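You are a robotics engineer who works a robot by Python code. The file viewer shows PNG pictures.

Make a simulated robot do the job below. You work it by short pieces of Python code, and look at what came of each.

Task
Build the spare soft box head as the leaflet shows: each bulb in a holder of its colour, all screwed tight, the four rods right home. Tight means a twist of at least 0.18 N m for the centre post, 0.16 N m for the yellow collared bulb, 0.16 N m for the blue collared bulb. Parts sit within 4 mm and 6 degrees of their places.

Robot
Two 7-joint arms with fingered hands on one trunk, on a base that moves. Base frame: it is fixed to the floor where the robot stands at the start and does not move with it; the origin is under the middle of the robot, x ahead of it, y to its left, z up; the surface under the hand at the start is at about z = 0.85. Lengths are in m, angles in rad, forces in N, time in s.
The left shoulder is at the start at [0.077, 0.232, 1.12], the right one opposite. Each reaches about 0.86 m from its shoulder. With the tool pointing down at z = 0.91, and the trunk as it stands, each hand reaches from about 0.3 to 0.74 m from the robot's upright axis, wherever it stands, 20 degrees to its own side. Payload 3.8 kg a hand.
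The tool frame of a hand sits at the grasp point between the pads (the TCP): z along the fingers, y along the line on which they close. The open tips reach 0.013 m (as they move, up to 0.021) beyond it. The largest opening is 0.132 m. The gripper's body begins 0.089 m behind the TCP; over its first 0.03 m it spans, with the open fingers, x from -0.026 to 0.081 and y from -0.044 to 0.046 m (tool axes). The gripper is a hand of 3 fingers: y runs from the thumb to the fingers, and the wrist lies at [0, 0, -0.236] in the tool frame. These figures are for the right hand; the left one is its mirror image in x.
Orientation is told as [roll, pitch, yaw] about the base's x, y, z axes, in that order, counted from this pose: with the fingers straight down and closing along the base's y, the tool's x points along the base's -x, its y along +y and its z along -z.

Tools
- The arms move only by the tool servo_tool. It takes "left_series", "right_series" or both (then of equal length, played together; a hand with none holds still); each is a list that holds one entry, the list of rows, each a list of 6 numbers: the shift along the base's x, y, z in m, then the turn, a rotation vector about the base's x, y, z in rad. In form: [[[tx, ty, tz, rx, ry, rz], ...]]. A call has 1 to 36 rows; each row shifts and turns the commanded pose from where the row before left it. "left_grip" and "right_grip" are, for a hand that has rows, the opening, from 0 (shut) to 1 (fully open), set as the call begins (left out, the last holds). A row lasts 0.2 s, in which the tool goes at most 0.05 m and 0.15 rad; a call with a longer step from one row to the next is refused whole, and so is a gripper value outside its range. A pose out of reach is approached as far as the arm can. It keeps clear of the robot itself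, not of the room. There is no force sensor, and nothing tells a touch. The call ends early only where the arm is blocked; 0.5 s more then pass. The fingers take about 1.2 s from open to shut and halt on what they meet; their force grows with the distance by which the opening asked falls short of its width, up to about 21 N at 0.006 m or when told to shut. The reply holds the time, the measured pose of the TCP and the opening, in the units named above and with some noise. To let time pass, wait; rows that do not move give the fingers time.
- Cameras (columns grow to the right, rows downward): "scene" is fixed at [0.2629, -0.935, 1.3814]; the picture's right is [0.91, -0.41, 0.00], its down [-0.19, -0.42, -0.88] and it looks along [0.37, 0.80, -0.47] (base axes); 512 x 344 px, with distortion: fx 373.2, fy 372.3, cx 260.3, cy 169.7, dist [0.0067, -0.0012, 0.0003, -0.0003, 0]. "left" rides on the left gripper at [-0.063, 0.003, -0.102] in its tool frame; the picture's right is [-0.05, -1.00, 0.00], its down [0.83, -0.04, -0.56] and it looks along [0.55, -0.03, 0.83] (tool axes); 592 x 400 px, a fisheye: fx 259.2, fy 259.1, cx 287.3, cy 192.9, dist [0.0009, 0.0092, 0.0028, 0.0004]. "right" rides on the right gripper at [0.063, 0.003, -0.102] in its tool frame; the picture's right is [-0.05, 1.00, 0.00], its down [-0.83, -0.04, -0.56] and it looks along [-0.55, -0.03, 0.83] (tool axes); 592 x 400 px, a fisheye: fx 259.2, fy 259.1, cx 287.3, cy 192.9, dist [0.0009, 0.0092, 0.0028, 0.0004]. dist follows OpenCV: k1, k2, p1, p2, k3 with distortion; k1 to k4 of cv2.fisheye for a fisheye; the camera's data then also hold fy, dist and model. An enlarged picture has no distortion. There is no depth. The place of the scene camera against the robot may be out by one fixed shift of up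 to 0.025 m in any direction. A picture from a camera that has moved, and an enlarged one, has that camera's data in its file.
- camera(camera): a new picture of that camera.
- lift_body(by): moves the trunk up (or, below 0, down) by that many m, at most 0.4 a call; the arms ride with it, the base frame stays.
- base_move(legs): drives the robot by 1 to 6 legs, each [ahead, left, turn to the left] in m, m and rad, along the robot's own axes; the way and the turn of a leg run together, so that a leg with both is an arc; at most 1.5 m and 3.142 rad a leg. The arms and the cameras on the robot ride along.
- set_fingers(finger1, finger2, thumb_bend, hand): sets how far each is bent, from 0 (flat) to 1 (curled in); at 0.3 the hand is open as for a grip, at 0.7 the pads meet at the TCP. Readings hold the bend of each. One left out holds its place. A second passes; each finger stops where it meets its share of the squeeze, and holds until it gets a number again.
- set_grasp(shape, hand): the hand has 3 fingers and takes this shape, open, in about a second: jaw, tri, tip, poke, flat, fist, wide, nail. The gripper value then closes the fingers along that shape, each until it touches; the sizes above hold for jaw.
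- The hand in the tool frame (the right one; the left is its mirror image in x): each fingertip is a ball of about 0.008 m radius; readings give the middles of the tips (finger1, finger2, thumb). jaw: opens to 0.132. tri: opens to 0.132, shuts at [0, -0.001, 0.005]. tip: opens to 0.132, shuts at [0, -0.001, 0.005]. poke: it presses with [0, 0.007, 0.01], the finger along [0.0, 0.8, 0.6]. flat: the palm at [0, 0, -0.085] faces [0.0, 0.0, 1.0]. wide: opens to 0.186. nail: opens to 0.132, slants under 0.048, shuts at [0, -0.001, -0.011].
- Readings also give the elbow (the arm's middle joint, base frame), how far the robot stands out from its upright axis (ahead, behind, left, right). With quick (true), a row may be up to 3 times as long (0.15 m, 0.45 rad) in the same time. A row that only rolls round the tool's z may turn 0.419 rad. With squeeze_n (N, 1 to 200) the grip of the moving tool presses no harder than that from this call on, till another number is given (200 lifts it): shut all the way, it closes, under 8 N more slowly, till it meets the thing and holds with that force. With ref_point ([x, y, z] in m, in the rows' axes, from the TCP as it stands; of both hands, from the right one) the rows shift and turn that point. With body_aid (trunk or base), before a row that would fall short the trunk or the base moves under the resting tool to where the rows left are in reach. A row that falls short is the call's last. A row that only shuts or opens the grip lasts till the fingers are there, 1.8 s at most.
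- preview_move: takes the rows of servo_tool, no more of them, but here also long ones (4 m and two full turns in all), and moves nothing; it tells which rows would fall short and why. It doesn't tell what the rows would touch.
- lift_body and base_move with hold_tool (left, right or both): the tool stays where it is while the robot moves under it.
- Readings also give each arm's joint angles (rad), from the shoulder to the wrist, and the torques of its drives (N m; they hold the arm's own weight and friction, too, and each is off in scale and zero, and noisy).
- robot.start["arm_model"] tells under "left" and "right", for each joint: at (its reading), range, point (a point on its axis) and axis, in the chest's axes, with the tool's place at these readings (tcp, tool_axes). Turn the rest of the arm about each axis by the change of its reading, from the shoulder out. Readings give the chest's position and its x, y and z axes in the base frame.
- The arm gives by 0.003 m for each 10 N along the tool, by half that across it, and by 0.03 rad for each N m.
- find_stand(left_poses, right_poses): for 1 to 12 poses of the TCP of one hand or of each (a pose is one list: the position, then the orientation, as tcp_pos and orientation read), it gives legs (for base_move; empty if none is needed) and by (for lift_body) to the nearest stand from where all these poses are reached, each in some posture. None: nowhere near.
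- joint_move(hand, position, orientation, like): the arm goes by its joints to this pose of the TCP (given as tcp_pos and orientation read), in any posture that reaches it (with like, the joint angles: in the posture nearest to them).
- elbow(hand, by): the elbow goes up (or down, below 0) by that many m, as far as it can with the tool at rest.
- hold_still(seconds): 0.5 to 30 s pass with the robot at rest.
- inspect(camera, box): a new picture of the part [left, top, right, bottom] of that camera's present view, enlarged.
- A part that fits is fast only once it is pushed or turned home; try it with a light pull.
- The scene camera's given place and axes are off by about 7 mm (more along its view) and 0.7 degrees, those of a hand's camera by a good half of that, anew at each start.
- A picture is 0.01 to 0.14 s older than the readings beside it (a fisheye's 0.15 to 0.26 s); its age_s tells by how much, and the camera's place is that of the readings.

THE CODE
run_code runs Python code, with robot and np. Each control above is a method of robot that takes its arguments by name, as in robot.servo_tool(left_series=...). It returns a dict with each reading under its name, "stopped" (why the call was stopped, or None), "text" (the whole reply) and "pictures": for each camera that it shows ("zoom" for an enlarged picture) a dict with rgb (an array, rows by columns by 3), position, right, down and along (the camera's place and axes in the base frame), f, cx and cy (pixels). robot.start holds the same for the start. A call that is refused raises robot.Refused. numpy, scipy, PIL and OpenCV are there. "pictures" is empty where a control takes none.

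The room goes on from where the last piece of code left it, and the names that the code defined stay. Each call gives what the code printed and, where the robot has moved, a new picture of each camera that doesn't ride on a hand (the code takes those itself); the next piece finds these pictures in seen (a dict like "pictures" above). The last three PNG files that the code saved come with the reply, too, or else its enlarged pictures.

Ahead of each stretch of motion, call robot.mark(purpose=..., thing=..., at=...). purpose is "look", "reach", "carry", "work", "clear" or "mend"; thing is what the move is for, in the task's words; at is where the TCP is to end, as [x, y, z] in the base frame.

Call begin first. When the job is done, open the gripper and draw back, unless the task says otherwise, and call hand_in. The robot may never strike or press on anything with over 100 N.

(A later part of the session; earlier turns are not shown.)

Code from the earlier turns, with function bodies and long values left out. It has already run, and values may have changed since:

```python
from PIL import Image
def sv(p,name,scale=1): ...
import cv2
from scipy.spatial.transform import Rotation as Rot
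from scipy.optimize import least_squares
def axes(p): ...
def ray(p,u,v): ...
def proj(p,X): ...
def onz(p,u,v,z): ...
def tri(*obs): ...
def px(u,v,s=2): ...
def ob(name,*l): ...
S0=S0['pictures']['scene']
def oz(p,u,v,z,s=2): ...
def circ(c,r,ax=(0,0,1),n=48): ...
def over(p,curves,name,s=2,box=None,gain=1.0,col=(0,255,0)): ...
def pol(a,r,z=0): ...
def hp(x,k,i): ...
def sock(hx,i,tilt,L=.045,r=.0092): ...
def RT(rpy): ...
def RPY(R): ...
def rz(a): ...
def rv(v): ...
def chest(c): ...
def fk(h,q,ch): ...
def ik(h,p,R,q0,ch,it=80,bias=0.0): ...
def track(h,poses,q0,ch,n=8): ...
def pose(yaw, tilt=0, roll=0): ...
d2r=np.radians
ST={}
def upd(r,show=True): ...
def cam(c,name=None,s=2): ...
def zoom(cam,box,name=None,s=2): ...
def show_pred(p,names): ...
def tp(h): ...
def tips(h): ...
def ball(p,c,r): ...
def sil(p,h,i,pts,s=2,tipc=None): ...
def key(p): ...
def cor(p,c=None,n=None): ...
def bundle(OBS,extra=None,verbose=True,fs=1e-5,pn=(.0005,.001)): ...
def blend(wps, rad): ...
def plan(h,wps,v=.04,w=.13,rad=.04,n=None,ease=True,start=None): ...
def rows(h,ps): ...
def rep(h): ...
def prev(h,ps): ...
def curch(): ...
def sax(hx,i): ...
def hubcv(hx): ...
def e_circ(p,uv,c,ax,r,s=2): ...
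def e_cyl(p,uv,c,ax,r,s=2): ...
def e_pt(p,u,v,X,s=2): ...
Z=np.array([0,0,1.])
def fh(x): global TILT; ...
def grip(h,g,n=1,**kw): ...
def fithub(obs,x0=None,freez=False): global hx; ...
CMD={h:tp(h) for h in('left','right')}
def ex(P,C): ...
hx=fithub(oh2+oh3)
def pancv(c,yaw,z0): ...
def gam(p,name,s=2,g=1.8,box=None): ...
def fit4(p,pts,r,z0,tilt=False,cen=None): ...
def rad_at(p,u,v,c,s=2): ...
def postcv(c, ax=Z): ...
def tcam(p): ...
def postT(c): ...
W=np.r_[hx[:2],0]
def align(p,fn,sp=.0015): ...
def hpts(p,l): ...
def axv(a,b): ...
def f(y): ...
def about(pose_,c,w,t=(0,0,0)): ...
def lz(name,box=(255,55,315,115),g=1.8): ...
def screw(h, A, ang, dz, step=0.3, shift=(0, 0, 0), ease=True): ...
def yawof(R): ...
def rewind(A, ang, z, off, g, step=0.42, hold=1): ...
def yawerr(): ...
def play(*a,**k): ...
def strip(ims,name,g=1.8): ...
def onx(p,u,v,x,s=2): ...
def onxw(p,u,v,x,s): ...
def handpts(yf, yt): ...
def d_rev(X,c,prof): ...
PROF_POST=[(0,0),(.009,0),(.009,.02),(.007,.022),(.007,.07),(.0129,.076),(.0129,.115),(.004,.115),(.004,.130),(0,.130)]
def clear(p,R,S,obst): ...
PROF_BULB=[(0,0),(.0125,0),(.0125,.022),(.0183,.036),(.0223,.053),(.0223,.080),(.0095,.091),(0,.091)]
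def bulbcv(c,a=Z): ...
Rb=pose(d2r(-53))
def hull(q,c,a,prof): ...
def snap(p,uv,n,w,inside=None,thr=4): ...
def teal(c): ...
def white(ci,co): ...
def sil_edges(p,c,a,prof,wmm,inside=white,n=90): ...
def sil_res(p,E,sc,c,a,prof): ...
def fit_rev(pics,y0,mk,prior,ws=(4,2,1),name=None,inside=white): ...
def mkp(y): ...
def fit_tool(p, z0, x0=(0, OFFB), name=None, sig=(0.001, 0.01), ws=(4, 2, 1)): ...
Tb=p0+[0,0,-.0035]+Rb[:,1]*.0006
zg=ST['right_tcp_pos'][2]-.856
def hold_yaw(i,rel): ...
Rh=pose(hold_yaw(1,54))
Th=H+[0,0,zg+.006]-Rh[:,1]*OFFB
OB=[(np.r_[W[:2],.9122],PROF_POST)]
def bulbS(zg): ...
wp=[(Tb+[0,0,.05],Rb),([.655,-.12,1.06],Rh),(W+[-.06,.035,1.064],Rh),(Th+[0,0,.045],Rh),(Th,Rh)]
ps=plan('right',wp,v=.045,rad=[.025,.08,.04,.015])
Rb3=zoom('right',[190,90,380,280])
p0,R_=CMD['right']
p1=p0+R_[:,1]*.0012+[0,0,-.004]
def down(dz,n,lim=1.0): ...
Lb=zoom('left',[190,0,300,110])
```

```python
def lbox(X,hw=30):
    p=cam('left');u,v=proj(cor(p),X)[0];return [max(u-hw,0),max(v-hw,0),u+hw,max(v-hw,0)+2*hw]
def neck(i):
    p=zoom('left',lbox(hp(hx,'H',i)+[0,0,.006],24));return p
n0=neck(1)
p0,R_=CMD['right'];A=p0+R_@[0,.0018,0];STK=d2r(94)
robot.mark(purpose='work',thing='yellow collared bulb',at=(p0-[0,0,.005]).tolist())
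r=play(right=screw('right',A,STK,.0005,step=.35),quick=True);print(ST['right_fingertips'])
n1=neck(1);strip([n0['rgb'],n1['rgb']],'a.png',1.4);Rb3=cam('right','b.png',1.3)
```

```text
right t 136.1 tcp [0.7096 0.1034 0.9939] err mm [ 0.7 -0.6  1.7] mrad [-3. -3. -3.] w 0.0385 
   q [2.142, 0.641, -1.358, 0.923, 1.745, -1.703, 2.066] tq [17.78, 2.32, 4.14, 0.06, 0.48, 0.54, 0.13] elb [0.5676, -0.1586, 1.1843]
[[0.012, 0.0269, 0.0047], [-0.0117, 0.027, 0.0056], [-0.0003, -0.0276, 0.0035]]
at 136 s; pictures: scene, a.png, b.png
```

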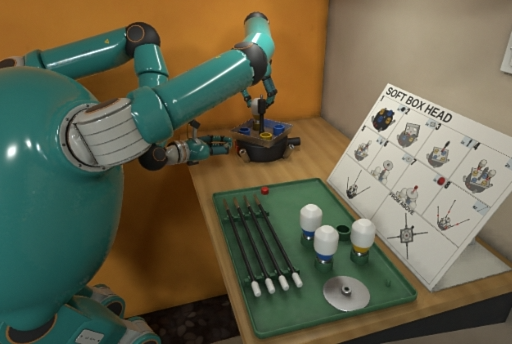

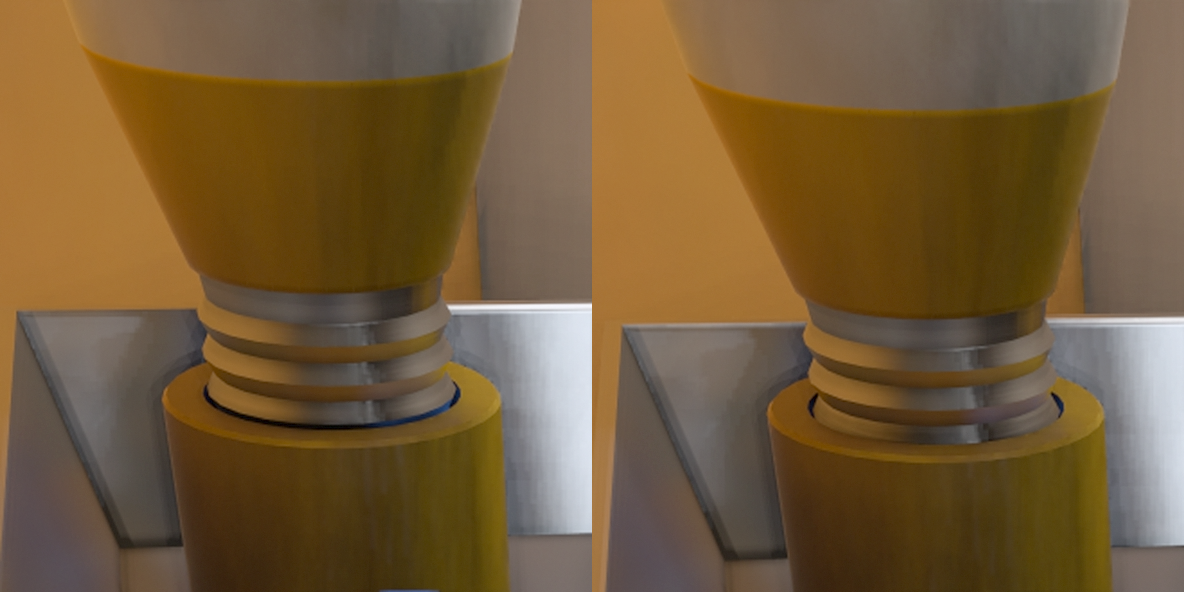

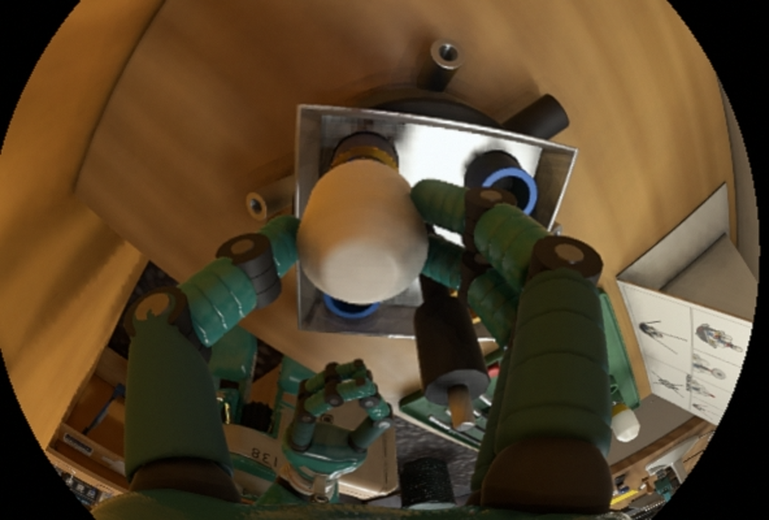

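```python
OFFB=.0016
def stroke(A,z,ang=STK,back=None,sq=14):
    r=rewind(A,back or ang,z,OFFB,.27,step=.44);assert not r['stopped']
    r=play(right=[CMD['right']]*2+screw('right',A,ang,-.0008*ang,step=.38),right_grip=0,squeeze_n=sq,quick=True,show=False);assert not r['stopped']
    e=(tp('right')[0]-CMD['right'][0])*1e3;print('t',ST['time_s'],'z',round(CMD['right'][0][2],4),'err',np.round(e,1),'tq',ST['right_joint torques'],'w',ST['right_gripper_width']);return ST['right_joint torques'][6]
def rewind(A,ang,z,off,g,step=.42,hold=1):
    p0,R_=CMD['right'];y0=yawof(R_);m=1
    pr=lambda m:np.minimum(1,np.minimum((np.arange(m)+1)/1.6,(m-np.arange(m))/2.))
    while pr(m).sum()*step<abs(ang)-1e-9:m+=1
    s=np.cumsum(pr(m))/pr(m).sum();R1=pose(y0);p1=np.r_[A[:2],z]-R1[:,1]*off;w=Rot.from_matrix(R1@R_.T).as_rotvec();ps=[CMD['right']]*hold
    for x in s: ps.append(about((p0+(p1-p0)*x,rv(w*x)@R_),np.r_[A[:2],0],[0,0,ang*x]))
    return play(right=ps,right_grip=g,quick=True,show=False)
print(A,hp(hx,'H',1));ns=[];z=.994
for k in range(4):
    t=stroke(A,z);z-=.00105;ns.append(neck(1)['rgb'][100:,100:500])
    if t>.19:break
strip(ns,'a.png',1.4)
```

```text
[0.7101 0.1026 0.9917] [0.7088 0.1014 0.9364]
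t 141.3 z 0.9927 err [ 1.5 -1.6  0. ] tq [19.66, 1.34, 5.57, 0.45, 0.74, 1.03, 0.12] w 0.0379
t 146.2 z 0.9916 err [-0.  -0.9 -0.2] tq [19.73, 2.6, 4.81, 0.08, 0.41, 0.47, 0.13] w 0.0361
t 151.3 z 0.9906 err [-0.3 -1.  -0.9] tq [18.33, 2.25, 4.37, 0.1, 0.43, 0.37, 0.14] w 0.0366
t 156.3 z 0.9895 err [ 0.7 -1.2 -2. ] tq [20.01, 1.91, 5.13, 0.46, 0.66, 0.38, 0.06] w 0.0376
at 156 s; pictures: scene, a.png
```

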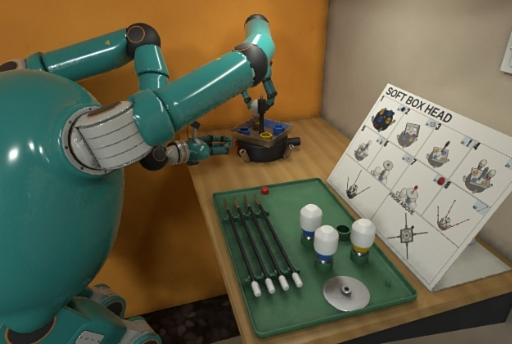

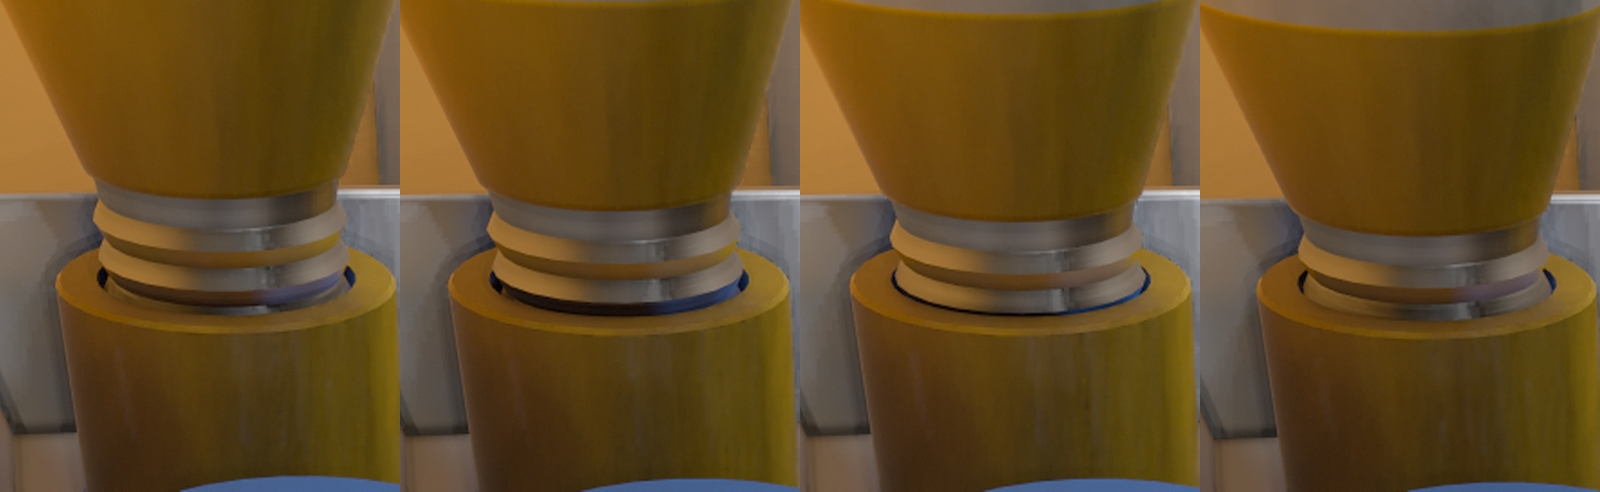

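```python
A=A+[.0002,-.0012,0];ns=[];z-=.0007
for k in range(4):
    t=stroke(A,z);z-=.00105;ns.append(neck(1)['rgb'][100:,100:500])
    if t>.19:break
strip(ns,'a.png',1.4)
```

```text
t 161.2 z 0.9878 err [ 0.2 -0.5 -1.7] tq [19.41, 3.46, 4.7, -1.01, -0.17, 0.59, 0.11] w 0.0376
t 166.2 z 0.9867 err [ 0.4 -0.3 -1.6] tq [19.27, 3.92, 5.25, -0.49, 0.07, 0.77, 0.13] w 0.0378
t 171.7 z 0.9857 err [ 0.2  0.1 -2.4] tq [19.69, 4.08, 5.03, -0.48, -0.11, 0.78, 0.12] w 0.0382
t 176.8 z 0.9846 err [-0.3 -1.  -1.2] tq [18.1, 3.61, 4.13, -0.67, 0.02, 0.55, 0.09] w 0.0376
at 177 s; pictures: scene, a.png
```

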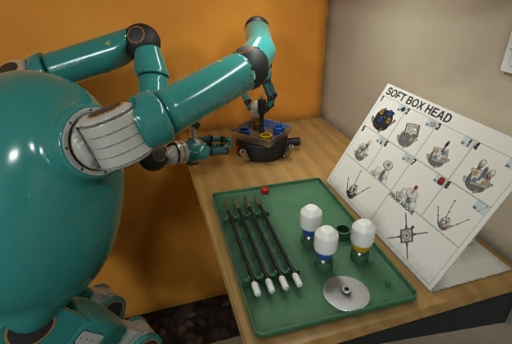

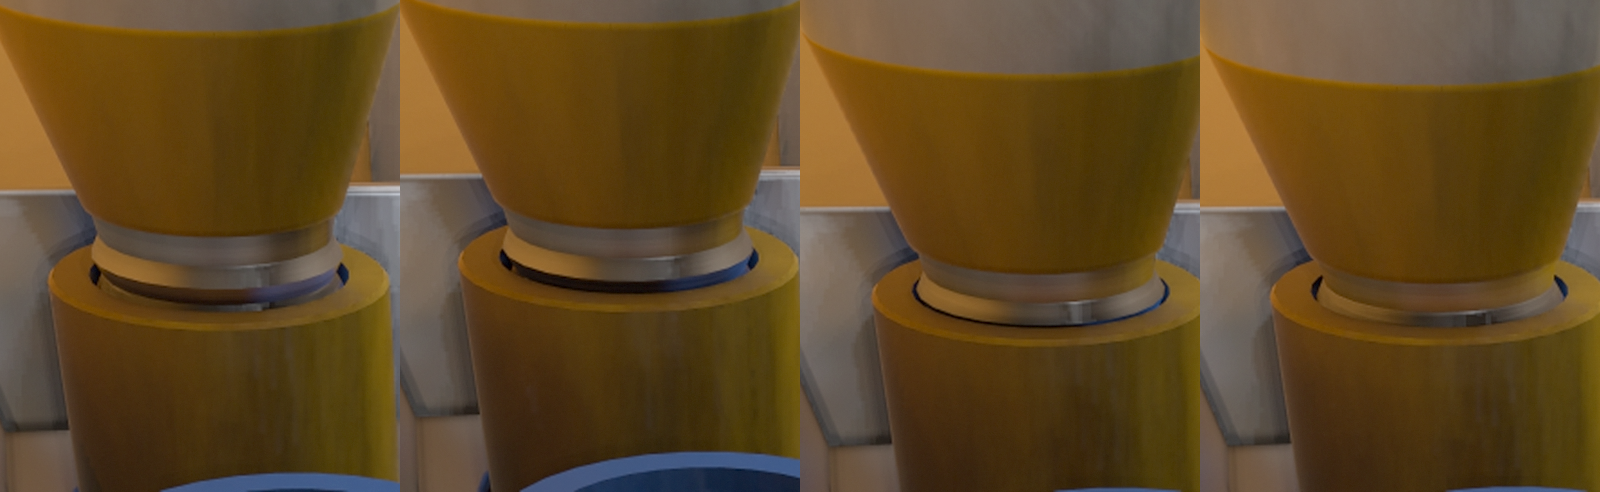

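```python
ns=[];z-=.0005
for k in range(4):
    t=stroke(A,z);z-=.00105;ns.append(neck(1)['rgb'][100:,100:500])
    if t>.19:break
strip(ns,'a.png',1.4)
```

```text
t 181.6 z 0.9831 err [-2.1 -1.  -2.7] tq [19.53, 3.64, 5.06, -0.88, -0.21, 0.6, 0.1] w 0.0376
t 186.6 z 0.982 err [-0.1 -0.3 -1.1] tq [18.98, 3.48, 5.46, -0.59, 0.01, 0.72, 0.04] w 0.0368
t 191.6 z 0.981 err [ 2.3  4.4 -2.1] tq [18.68, 6.28, 4.19, 0.17, 0.32, -1.53, 0.31] w 0.0347
at 192 s; pictures: scene, a.png
```

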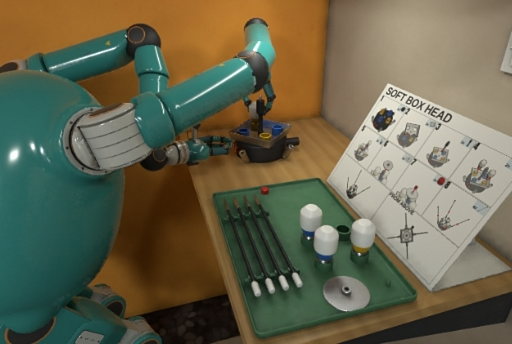

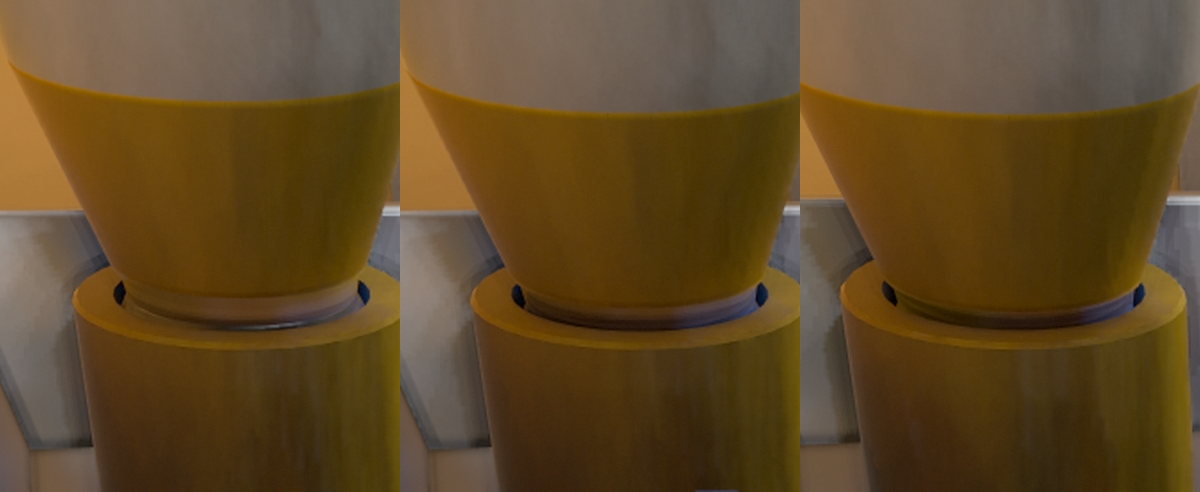

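```python
print(ST['right_fingertips'])
Rb3=zoom('right',[170,70,400,300]);gam(Rb3,'a.png',1.3,1.5)
Sb=zoom('scene',[225,105,305,165]);over(Sb,[circ(hp(hx,'H',i),.0135) for i in range(4)]+[circ(hp(hx,'M',i),.0097,sax(hx,i)) for i in(2,3)],'b.png',2)
```

```text
[[0.0123, 0.0178, 0.0038], [-0.0119, 0.0279, 0.0052], [0.0003, -0.0267, 0.0045]]
at 192 s; pictures: a.png, b.png
```

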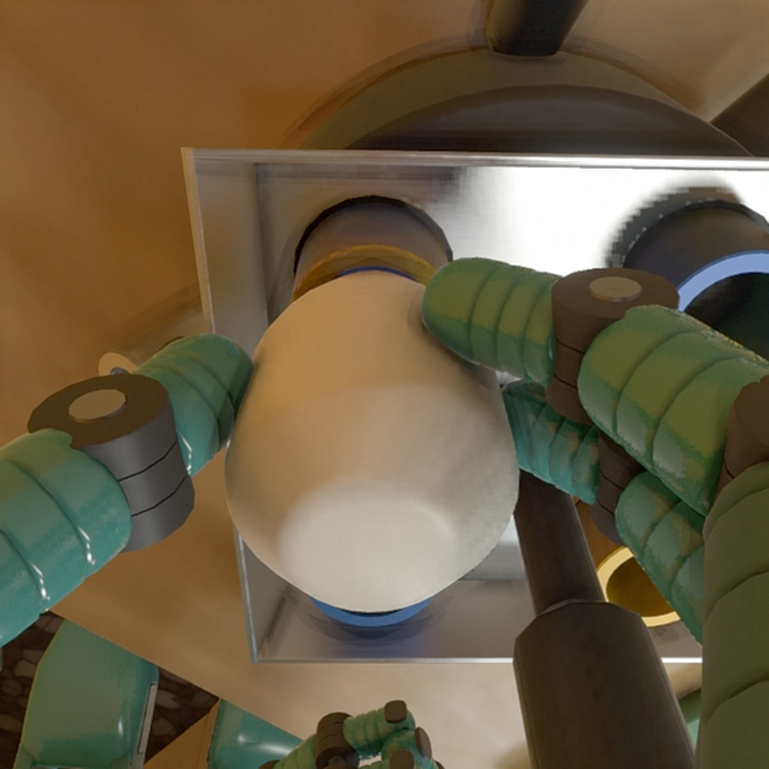

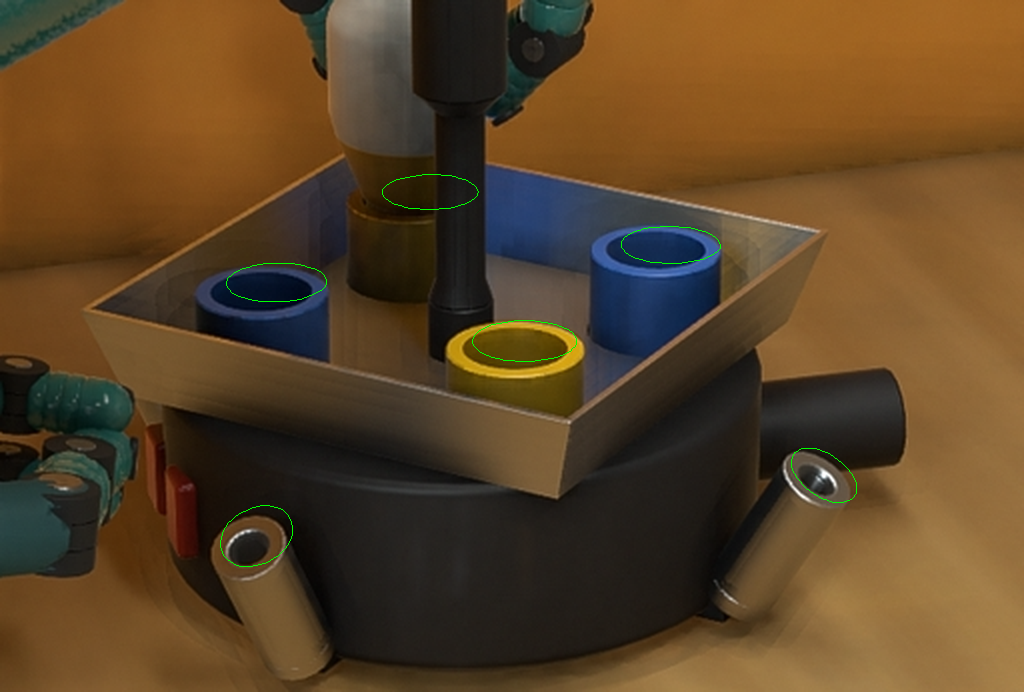

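```python
OFFB=.0016
p0,R_=CMD['right'];y0=yawof(R_)
robot.mark(purpose='clear',thing='yellow collared bulb',at=(p0+[0,0,.085]).tolist())
B=np.r_[.6725,-.4925,.934];Rb=pose(d2r(30));Tb=B-Rb[:,1]*OFFB
ps=[CMD['right']]+plan('right',[(p0+[-.002,0,.09],pose(y0+d2r(35))),([.68,-.15,1.07],pose(d2r(-35))),(Tb+[0,0,.08],Rb),(Tb+[0,0,.035],Rb)],v=.048,w=.22,rad=[.012,.08,.035])
print(len(ps),[round(min(clear(p,R,handpts(.033,.034),[(np.r_[W[:2]+[-.004,-.003],.9122],PROF_POST)]))*1e3) for p,R in ps[:12]])
def cedges(p,c,a,r,wmm,n=36):
    q=cor(p);X=circ(c,r,a,n)[:-1];uv=proj(q,X);t=np.roll(uv,-1,0)-np.roll(uv,1,0);nn=np.c_[t[:,1],-t[:,0]];nn/=np.linalg.norm(nn,axis=1)[:,None]
    sc=q['f']/((c-q['position'])@q['along']);return snap(p,uv,nn,max(wmm*1e-3*sc,1.5),thr=6)
def fithub2(pics,feats,x0,ws=(1.2,.8,.6),name=None):
    global hx,W
    y=np.r_[x0,np.zeros(3*len(pics))]
    def geo(y,k,i,j):
        x=hx.copy();x[:3]=y[:3];t=y[3+3*j:6+3*j]
        return (hp(x,'H',i)+t,Z,.0135) if k=='H' else (hp(x,'H',i)+t-[0,0,.0006],Z,.0179) if k=='O' else (hp(x,'M',i)+t,sax(x,i),.0095)
    for w in ws:
        E=[(p,j,k,i,cedges(p,*geo(y,k,i,j),w)) for j,p in enumerate(pics) for k,i in feats[j]]
        f=lambda y:np.concatenate([np.array(e_circ(p,e,*geo(y,k,i,j),s=1))/.0003 for p,j,k,i,e in E]+[y[3+3*j:6+3*j]/(.00005 if p['cam']=='scene' else .0002) for j,p in enumerate(pics)])
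        s=least_squares(f,y,x_scale=1e-3,loss='cauchy');y=s.x
    hx=hx.copy();hx[:3]=y[:3];W=np.r_[hx[:2],0];print('hub',y[:3],np.degrees(y[2]),'shift',np.round(y[3:]*1e3,1),'med',np.median(np.abs(s.fun))*.3,len(s.fun))
    if name: over(pics[0],[circ(c,r,a) for c,a,r in(geo(y,k,i,0) for k,i in feats[0])],name,1.6)
robot.mark(purpose='reach',thing='yellow collared bulb',at=Tb.tolist())
r=play(right=ps,right_grip=.29,quick=True)
Rb1=zoom('right',[200,90,370,260]);y,g=fit_tool(Rb1,ST['right_tcp_pos'][2]-.856,name='a.png')
Lh=zoom('left',[155,30,385,180]);gam(Lh,'b.png',1.5,1.3)
```

```text
19 [12, 16, 25, 39, 38, 28, 40, 67, 102, 139, 181, 223]
right t 196.7 tcp [ 0.6727 -0.4945  0.965 ] err mm [-0.6 -0.6 -4. ] mrad [-4. -0. -3.] w 0.0538 
   q [1.766, 2.164, -1.426, 1.62, 1.899, -1.538, -1.805] tq [3.94, 3.53, 5.76, -1.0, -0.08, -0.02, 0.12] elb [0.3802, -0.5539, 1.2037]
fit [-0.      0.0025  0.1114  0.0037  0.0009] [(90, 0.07)]
bulb axis at the tips (tool, mm) [-0.4266  2.4312  5.    ]
at 197 s; pictures: scene, a.png, b.png
```

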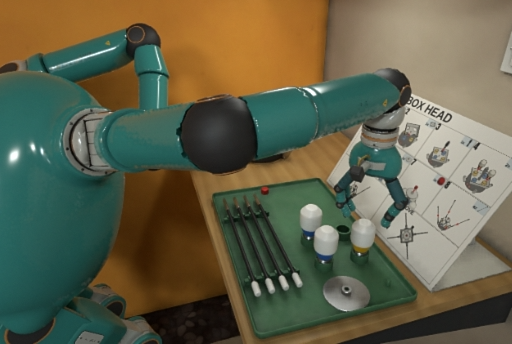

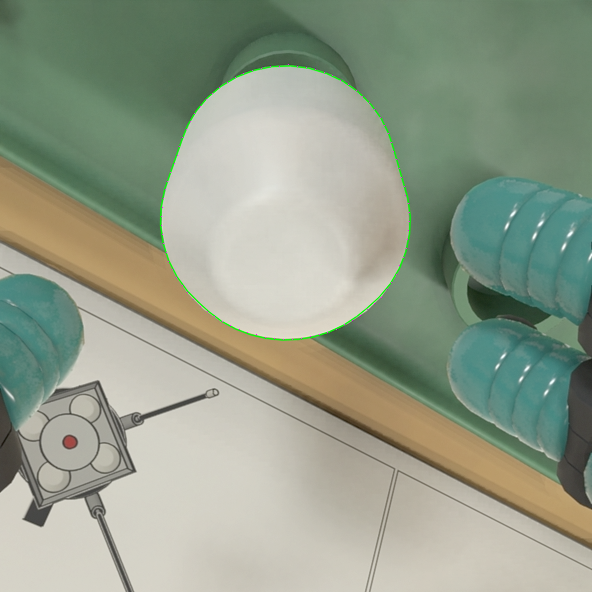

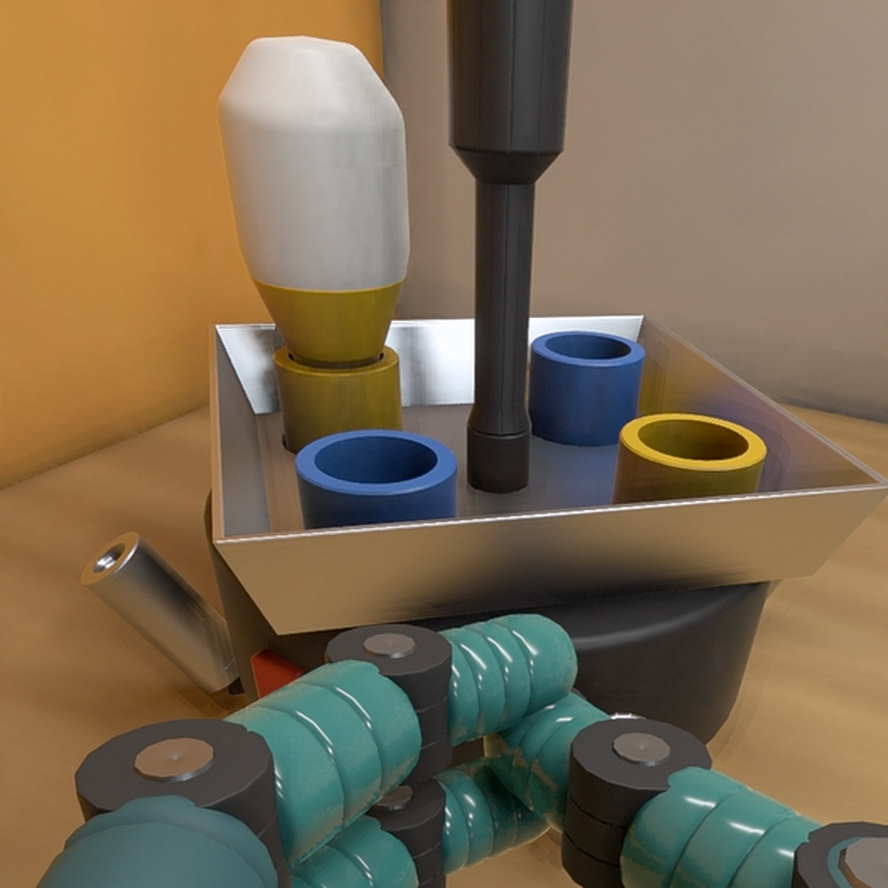

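```python
k_=4/3
hx=fithub([(Lh,377*k_,458*k_,'H',2),(Lh,693*k_,439*k_,'H',3),(Lh,588*k_,348*k_,'H',0),(Lh,109*k_,558*k_,'M',1),(Sb,261,288,'H',2),(Sb,515,349,'H',3),(Sb,655,247,'H',0),(Sb,249,547,'M',2),(Sb,817,480,'M',3)])
fithub2([Sb,Lh],[[('H',2),('H',3),('H',0),('M',2),('M',3)],[('H',2),('H',3),('H',0),('M',1)]],hx[:3])
def rebase(h='right',k=.75): CMD[h]=(CMD[h][0]+k*(tp(h)[0]-CMD[h][0]),CMD[h][1])
def pick_bulb(g):
    global zg
    rebase();p0,R_=CMD['right'];T=p0+R_@(np.r_[g[:2],0]-[0,OFFB,0]);T[2]=.9295
    play(right=plan('right',[(T,R_)],v=.02),right_grip=.29)
    p=zoom('right',[190,90,380,280]);y,g=fit_tool(p,ST['right_tcp_pos'][2]-.856)
    if np.hypot(g[0],g[1]-OFFB)>.002 or abs(ST['right_tcp_pos'][2]-.9295)>.003:print('off');return False
    grip('right',0,squeeze_n=7);print(ST['right_fingertips']);zg=ST['right_tcp_pos'][2]-.856;return True
print(pick_bulb(g))
```

```text
hub [ 0.6927  0.0442 -0.1595  0.    ] -9.139664720242592 res [0.2 0.2 0.7 0.4 0.6 0.1 0.5 0.1 0.3]
hub [ 0.6931  0.045  -0.1624] -9.30519234517921 shift [ 0.   0.   0.  -0.  -0.7 -0.1] med 0.11151584986658486 284
right t 197.8 tcp [ 0.6731 -0.4918  0.9297] err mm [0.3 1.6 0.2] mrad [-4. -0. -3.] w 0.0538 
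   q [1.71, 2.143, -1.515, 1.658, 1.899, -1.396, -1.792] tq [4.29, 4.61, 5.58, -1.31, -0.02, -0.01, 0.1] elb [0.3856, -0.5518, 1.2065]
fit [-0.      0.0004  0.0755  0.0086  0.0061] [(84, 0.1)]
bulb axis at the tips (tool, mm) [-0.6505 -0.0181  5.    ]
right t 199.2 tcp [ 0.673 -0.492  0.93 ] err mm [0.2 1.4 0.5] mrad [-4. -1. -3.] w 0.0384 
   q [1.71, 2.143, -1.515, 1.658, 1.899, -1.396, -1.792] tq [4.14, 4.43, 5.78, -1.3, -0.01, -0.03, 0.09] elb [0.3856, -0.5518, 1.2065]
[[0.0123, 0.027, 0.0049], [-0.012, 0.0272, 0.0051], [-0.0001, -0.0277, 0.004]]
True
at 199 s; pictures: scene, 311_zoom.png
```

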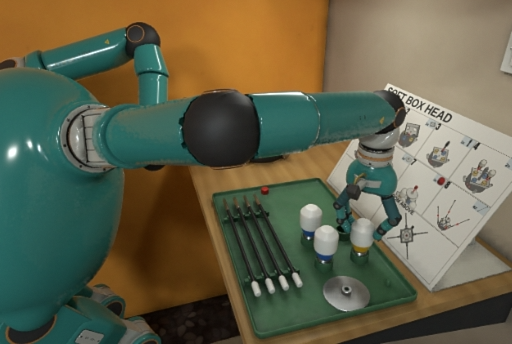

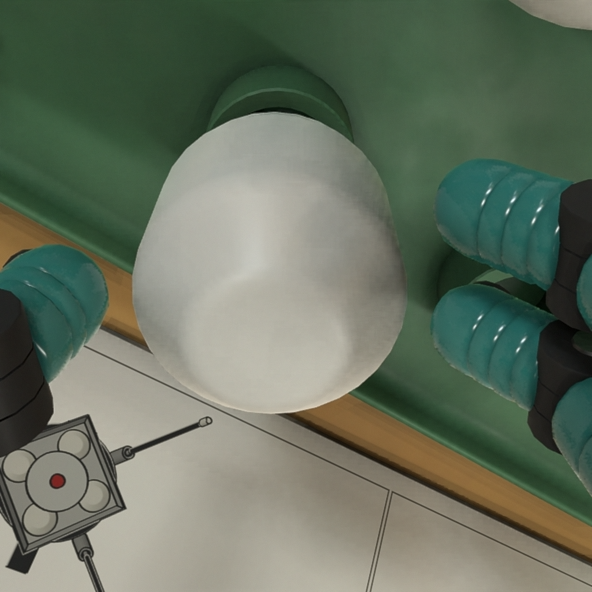

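```python
def carry_bulb(i,yaw,via,thing,others):
    global OB
    p0,Rb=CMD['right'];H=hp(hx,'H',i);Rh=pose(yaw);Th=H+[0,0,zg+.007]-Rh[:,1]*OFFB
    ps=plan('right',[(p0+[0,0,.05],Rb)]+[(v,Rh) for v in via]+[(Th+[0,0,.035],Rh),(Th,Rh)],v=.045,rad=[.025]+[.06]*len(via)+[.015])
    OB=[(np.r_[W[:2],.9122],PROF_POST)]+[(np.r_[hp(hx,'H',j)[:2],.911],PROF_BULB) for j in others]
    cl=[round(min(clear(p,R,np.vstack([handpts(.028,.03),bulbS(zg)]),OB))*1e3) for p,R in ps];print(cl);assert min(cl)>=5
    tr=track('right',ps,ST['right_joint angles'],curch(),2);assert max(t[1] for t in tr)<.002,[t[1] for t in tr]
    robot.mark(purpose='carry',thing=thing,at=(Th-[0,0,.02]).tolist())
    play(right=ps,right_grip=0,squeeze_n=14)
def look_bulb(i):
    L=zoom('left',lbox(hp(hx,'H',i)+[0,0,.012],32));u,v=proj(cor(S0),hp(hx,'H',i)+[0,0,.012])[0];S=zoom('scene',[u-21,v-14,u+21,v+14]);Rr=zoom('right',[240,70,330,160])
    ims=[]
    for p in(L,S,Rr):
        a=(255*(np.asarray(p['rgb'])/255.)**(1/1.5)).astype('uint8').copy();q=cor(p);H=hp(hx,'H',i)
        for c in[circ(H,.0135),circ(H+[0,0,.012],.0132),circ(H+[0,0,.035],.0135)][:3 if p is not Rr else 2]:cv2.polylines(a,[np.round(proj(q,c)*8).astype(np.int32)],True,(0,255,0),1,cv2.LINE_AA,3)
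        if p is S:a=a[:,83:429]
        ims.append(cv2.resize(a,(592,592)))
    Image.fromarray(np.hstack(ims)).save('a.png');return L,S,Rr
carry_bulb(3,hold_yaw(3,54),[np.array([.68,-.14,1.05])],'yellow collared bulb',[1])
_=look_bulb(3)
```

```text
[464, 452, 431, 411, 391, 373, 355, 331, 309, 288, 268, 246, 217, 189, 154, 111, 71, 34, 13, 7]
right t 203.7 tcp [ 0.687  -0.0086  1.0173] err mm [ 1.6 -0.7 -0.1] mrad [5. 1. 1.] w 0.037 
   q [2.03, 1.021, -1.199, 1.436, 1.758, -1.777, -2.601] tq [16.29, 3.98, 6.01, 0.01, 0.04, 0.04, 0.0] elb [0.5882, -0.2861, 1.1881]
at 204 s; pictures: scene, a.png
```

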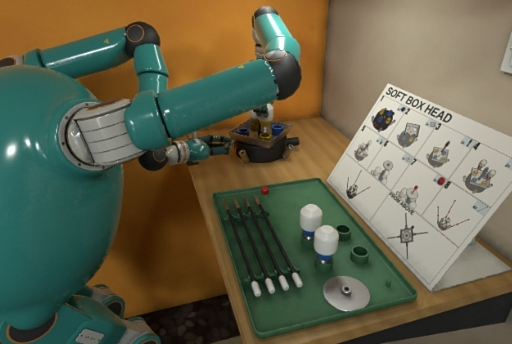

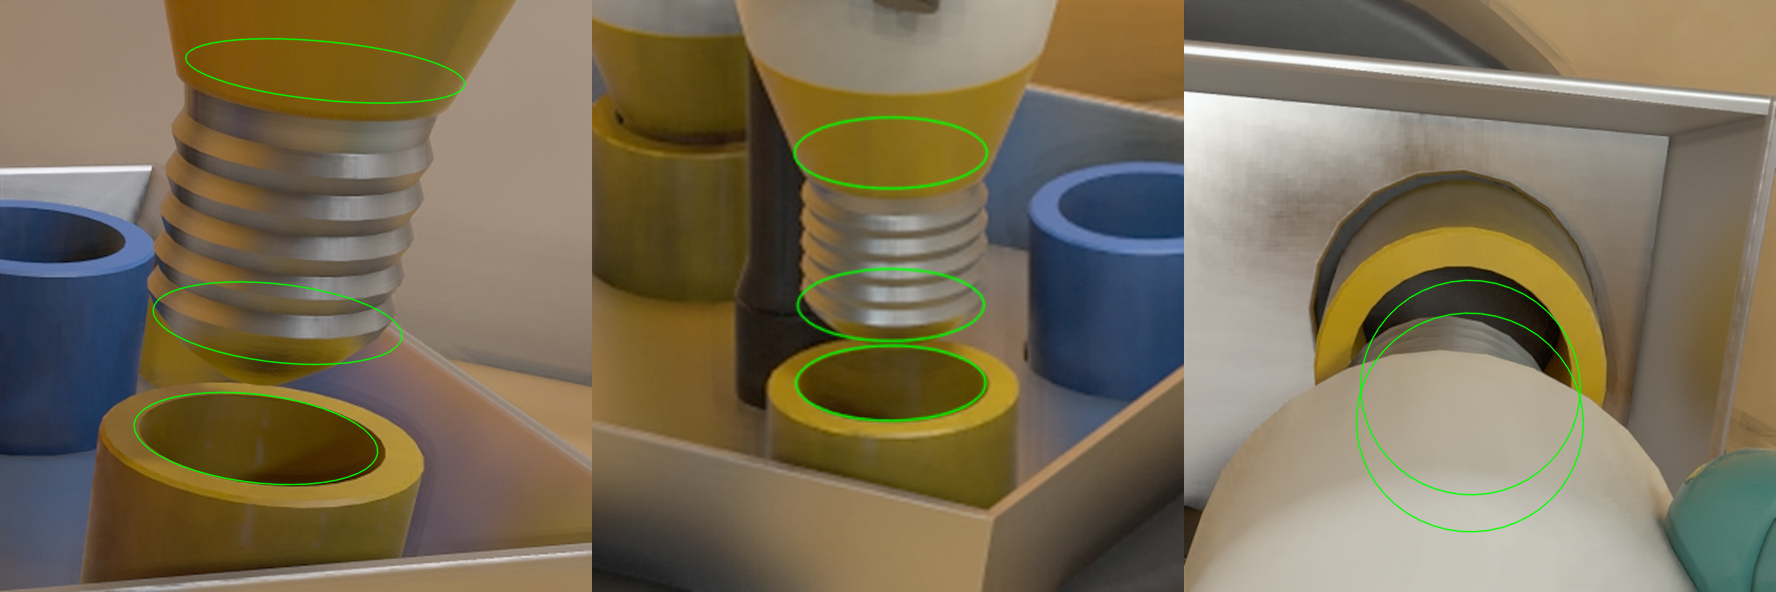

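```python
def insert(dx,dy):
    p0,R_=CMD['right'];rebase(k=.5);p0=CMD['right'][0];q=p0+[dx,dy,0];zc=.9235+zg
    play(right=plan('right',[(q-[0,0,.004],R_),(np.r_[q[:2],zc-.0025],R_)],v=.008,rad=.002))
insert(-.0008,-.0014)
n0=neck(3);p0,R_=CMD['right'];A=p0+R_@[0,OFFB,0]
robot.mark(purpose='work',thing='yellow collared bulb',at=(p0-[0,0,.012]).tolist())
r=play(right=screw('right',A,STK,-.0005,step=.35),quick=True)
n1=neck(3);strip([n0['rgb'],n1['rgb']],'a.png',1.4);print(A,hp(hx,'H',3))
```

```text
right t 204.9 tcp [ 0.6858 -0.0083  0.9963] err mm [0.4 1.4 1.3] mrad [5. 1. 1.] w 0.0372 
   q [1.99, 1.028, -1.201, 1.473, 1.737, -1.74, -2.587] tq [14.88, 4.11, 5.44, 0.42, 0.16, -0.23, 0.02] elb [0.5901, -0.2855, 1.1773]
right t 206.5 tcp [ 0.6853 -0.0105  0.9963] err mm [0.  1.5 1.8] mrad [ 4. -0. -7.] w 0.0367 
   q [2.056, 1.051, -1.314, 1.485, 1.792, -1.677, -0.948] tq [15.49, 4.15, 4.9, -0.04, 0.13, -0.62, 0.14] elb [0.5866, -0.2923, 1.1926]
[ 0.6843 -0.0108  0.995 ] [ 0.6842 -0.0091  0.9364]
at 207 s; pictures: scene, a.png
```

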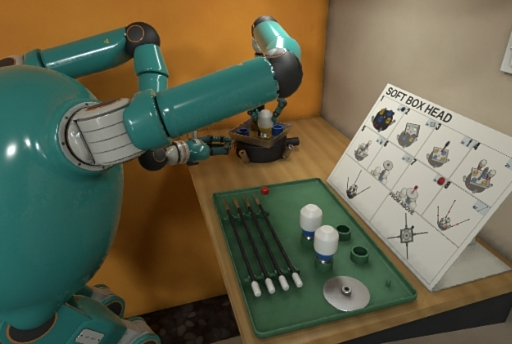

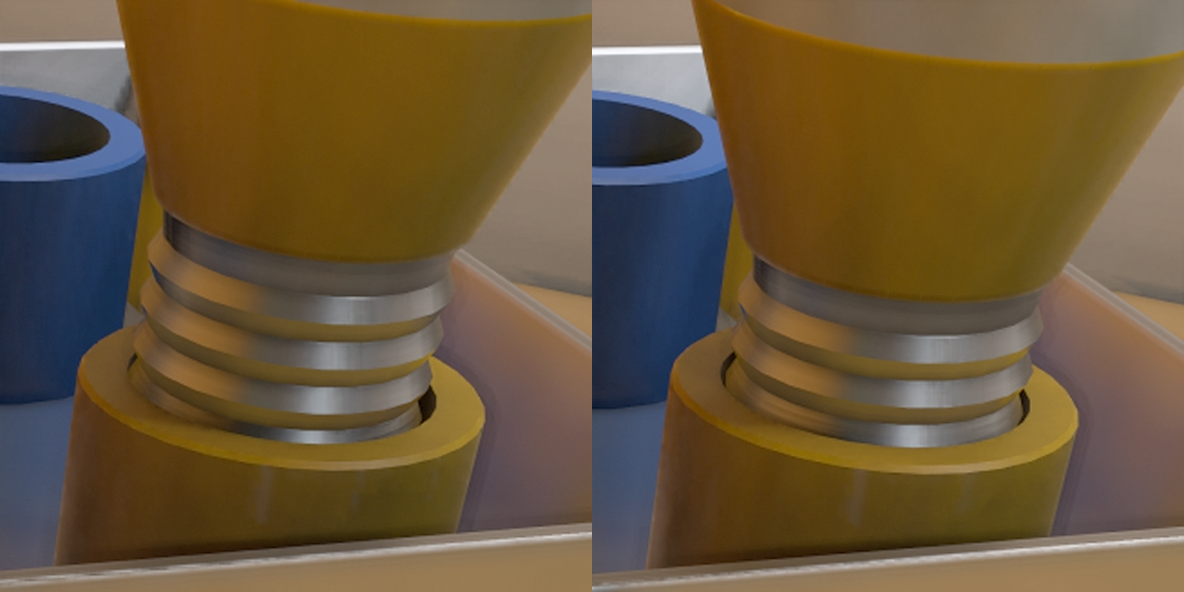

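```python
A=A+[0,.0012,0];ns=[];z=.9945
for k in range(5):
    t=stroke(A,z);z-=.00105
    if k in(0,4) or t>.19:ns.append(neck(3)['rgb'][150:550,50:550])
    if t>.19:break
strip(ns,'a.png',1.4)
```

```text
t 211.5 z 0.9932 err [ 1.6  0.2 -0.2] tq [15.42, 3.25, 5.34, 0.55, 0.74, -0.47, 0.15] w 0.0377
t 216.7 z 0.9921 err [ 2.   1.4 -0.1] tq [14.91, 3.28, 5.08, 0.35, 0.54, -0.55, 0.11] w 0.0385
t 221.5 z 0.9911 err [1.  0.7 0.8] tq [15.78, 2.45, 6.11, -0.55, 0.31, 0.02, 0.1] w 0.0391
t 226.5 z 0.99 err [0.7 2.5 0.5] tq [15.32, 1.93, 5.08, -0.17, 0.55, -0.11, 0.13] w 0.0375
t 231.2 z 0.989 err [1.2 1.4 0.7] tq [15.23, 3.32, 5.67, -0.39, 0.12, 0.08, 0.07] w 0.0372
at 231 s; pictures: scene, a.png
```

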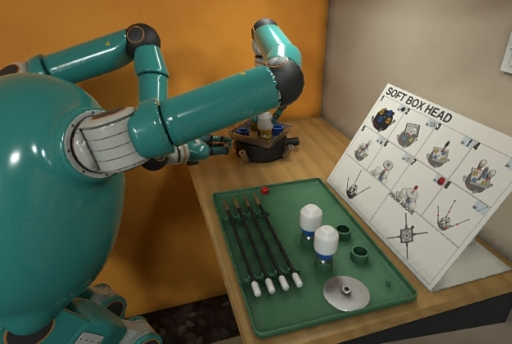

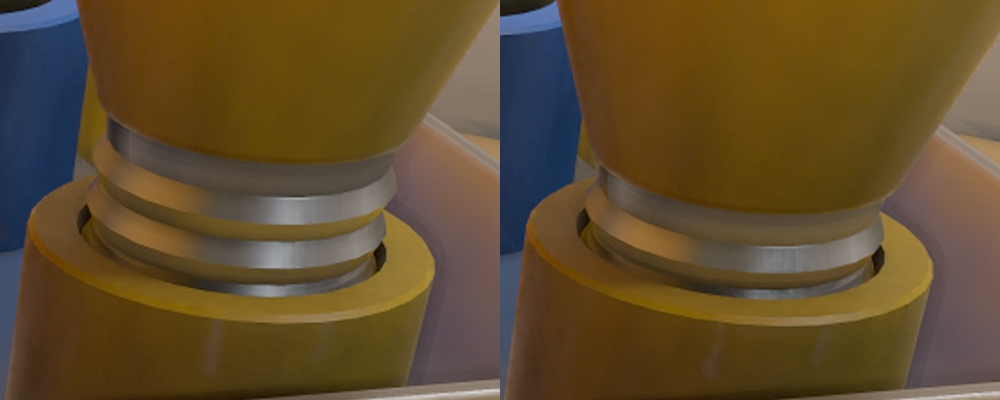

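```python
A=A+[.0005,.0007,0];ns=[]
for k in range(4):
    t=stroke(A,z);z-=.00105
    if t>.19:break
ns.append(neck(3)['rgb'][150:550,50:550])
def finish(i,A,z,back,steps,goal=.31,sq=19):
    rewind(A,back,z,OFFB,.27,step=.44);tot=0;t=0
    for k,a in enumerate(steps):
        if t>.19:a=min(a,.13)
        if tot+a>back+.01:break
        play(right=[CMD['right']]*(2 if k==0 else 0)+screw('right',A,a,-.0006*a,step=.35),right_grip=0,squeeze_n=sq,quick=True,show=False);tot+=a
        t=ST['right_joint torques'][6];print(round(tot,2),'tq7',t,'err',np.round((tp('right')[0]-CMD['right'][0])*1e3,1),[f[1] for f in ST['right_fingertips']])
        if t>=goal:break
    return t,tot
if t<.19: t,tot=finish(3,A,z,STK,[1.2,.22,.22]);z-=.00105;ns.append(neck(3)['rgb'][150:550,50:550])
strip(ns,'a.png',1.4)
```

```text
t 236.2 z 0.9879 err [-0.2  0.9  0.2] tq [17.14, 1.42, 6.21, -0.19, 0.29, 0.82, 0.11] w 0.0376
t 241.6 z 0.9869 err [-0.1  0.6 -1.1] tq [15.51, 2.97, 5.63, -0.58, -0.1, 0.45, 0.11] w 0.038
t 246.9 z 0.9858 err [ 1.4  0.3 -0.8] tq [17.42, 2.04, 6.56, -1.11, -0.25, 0.97, 0.12] w 0.0372
t 252.3 z 0.9848 err [ 0.  -0.4 -1.4] tq [16.54, 3.1, 6.61, -0.45, -0.24, 0.87, 0.16] w 0.0377
1.2 tq7 0.12 err [ 0.6 -1.  -0.5] [0.0281, 0.0279, -0.0261]
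1.42 tq7 0.13 err [ 0.5 -1.1 -0.6] [0.0281, 0.0279, -0.0261]
1.64 tq7 0.14 err [ 1.1 -1.2 -1. ] [0.0281, 0.0279, -0.0261]
at 258 s; pictures: scene, a.png
```

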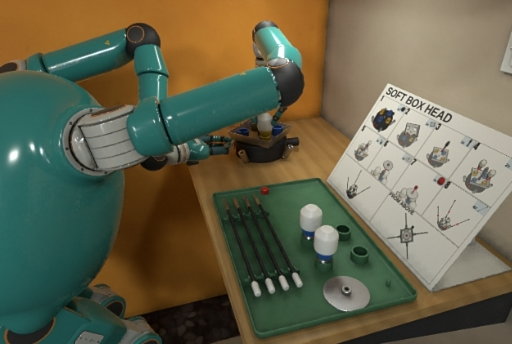

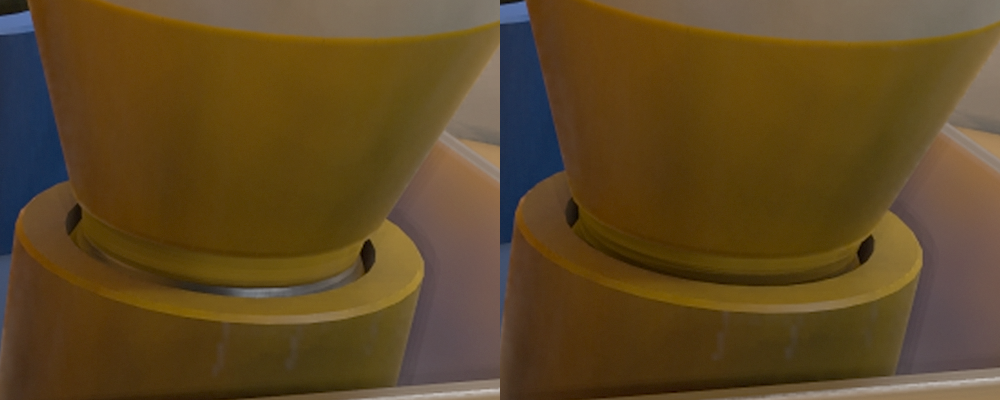

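```python
A=A+[.0003,-.0006,0]
t,tot=finish(3,A,z,STK,[.25]*12,goal=.33);ns.append(neck(3)['rgb'][150:550,50:550]);strip(ns[-2:],'a.png',1.4)
```

```text
0.25 tq7 0.1 err [-0.3  1.1 -0.6] [0.027, 0.0288, -0.0255]
0.5 tq7 0.14 err [ 0.4 -0.7 -0.5] [0.0277, 0.0288, -0.0255]
0.75 tq7 0.32 err [ 1.1  0.  -0.6] [0.0273, 0.0288, -0.0255]
0.88 tq7 0.34 err [-0.5 -0.8 -0.5] [0.0276, 0.0288, -0.0255]
at 265 s; pictures: scene, a.png
```

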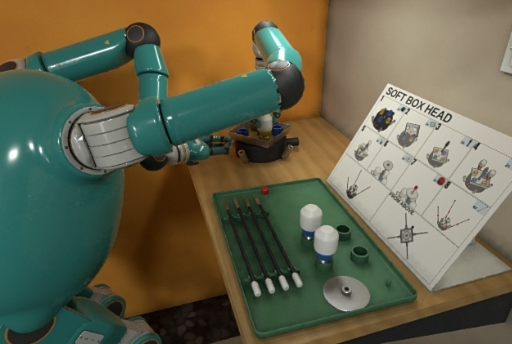

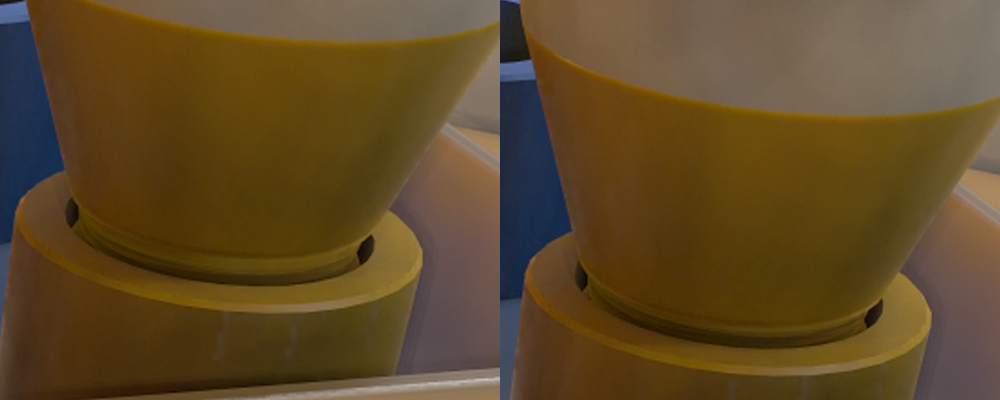

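```python
p0,R_=CMD['right'];Rv=pose(hx[2]+np.pi/2);H=hp(hx,'H',1);z1=.9835
Tv=np.r_[H[:2],z1]-Rv[:,1]*OFFB
ps=[CMD['right']]+plan('right',[(np.r_[W[:2],.998]-Rv[:,1]*.001,Rv),(Tv,Rv)],v=.03,rad=.04)
OB=[(np.r_[W[:2],.9122],PROF_POST)]+[(np.r_[hp(hx,'H',j)[:2],.912],PROF_BULB) for j in(1,3)]
cl=[round(min(clear(p,R,handpts(.040,.041),OB))*1e3) for p,R in ps];print(cl);assert min(cl)>=5
robot.mark(purpose='mend',thing='yellow collared bulb',at=Tv.tolist())
r=play(right=ps,right_grip=.35)
Rb2=zoom('right',[190,90,380,280]);y,g=fit_tool(Rb2,ST['right_tcp_pos'][2]-.9115,name='a.png');n0=neck(1)
```

```text
[10, 8, 13, 19, 11, 9, 10]
right t 267.8 tcp [0.7036 0.0996 0.9835] err mm [0.1 0.8 0. ] mrad [1. 2. 8.] w 0.0648 
   q [2.101, 0.668, -1.248, 1.002, 1.672, -1.745, -1.754] tq [18.26, 4.56, 4.7, 0.27, -0.04, 0.05, 0.08] elb [0.5788, -0.1659, 1.1679]
fit [ 0.0003  0.0005  0.0699  0.003  -0.0014] [(58, 0.07)]
bulb axis at the tips (tool, mm) [0.0803 0.6116 5.    ]
at 268 s; pictures: scene, a.png
```

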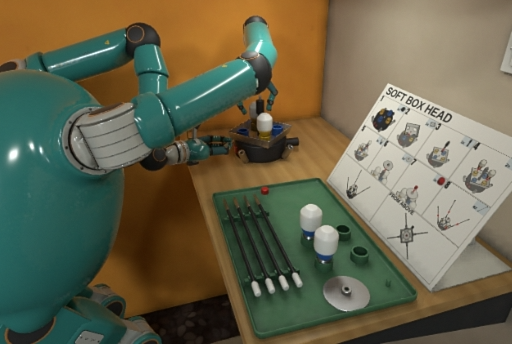

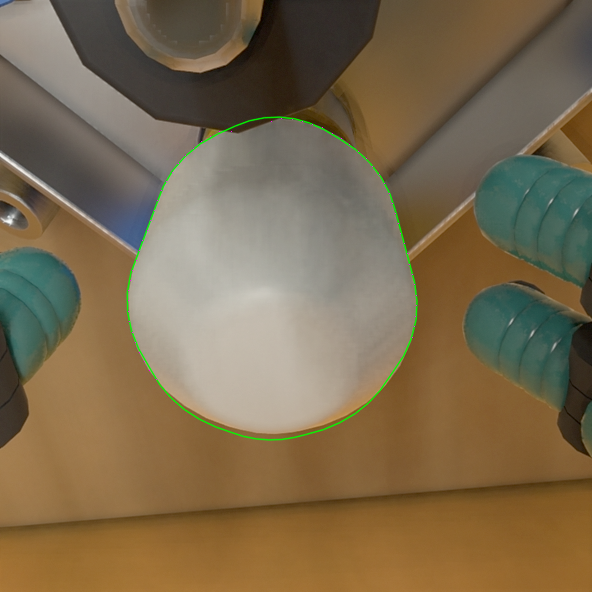

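```python
p0,R_=CMD['right'];A=p0+R_@[0,.0008,0];tot=0
for k in range(6):
    a=.1
    play(right=[CMD['right']]*(3 if k==0 else 0)+screw('right',A,a,-.0002,step=.35),right_grip=0,squeeze_n=19,quick=True,show=False);tot+=a
    t=ST['right_joint torques'][6];print(round(tot,2),'tq7',t,'err',np.round((tp('right')[0]-CMD['right'][0])*1e3,1),[f[1] for f in ST['right_fingertips']])
    if t>=.33:break
n1=neck(1);strip([n0['rgb'][150:450],n1['rgb'][150:450]],'a.png',1.4)
```

```text
0.1 tq7 0.53 err [ 0.6  0.7 -0.3] [0.0268, 0.0268, -0.0266]
at 270 s; pictures: scene, a.png
```

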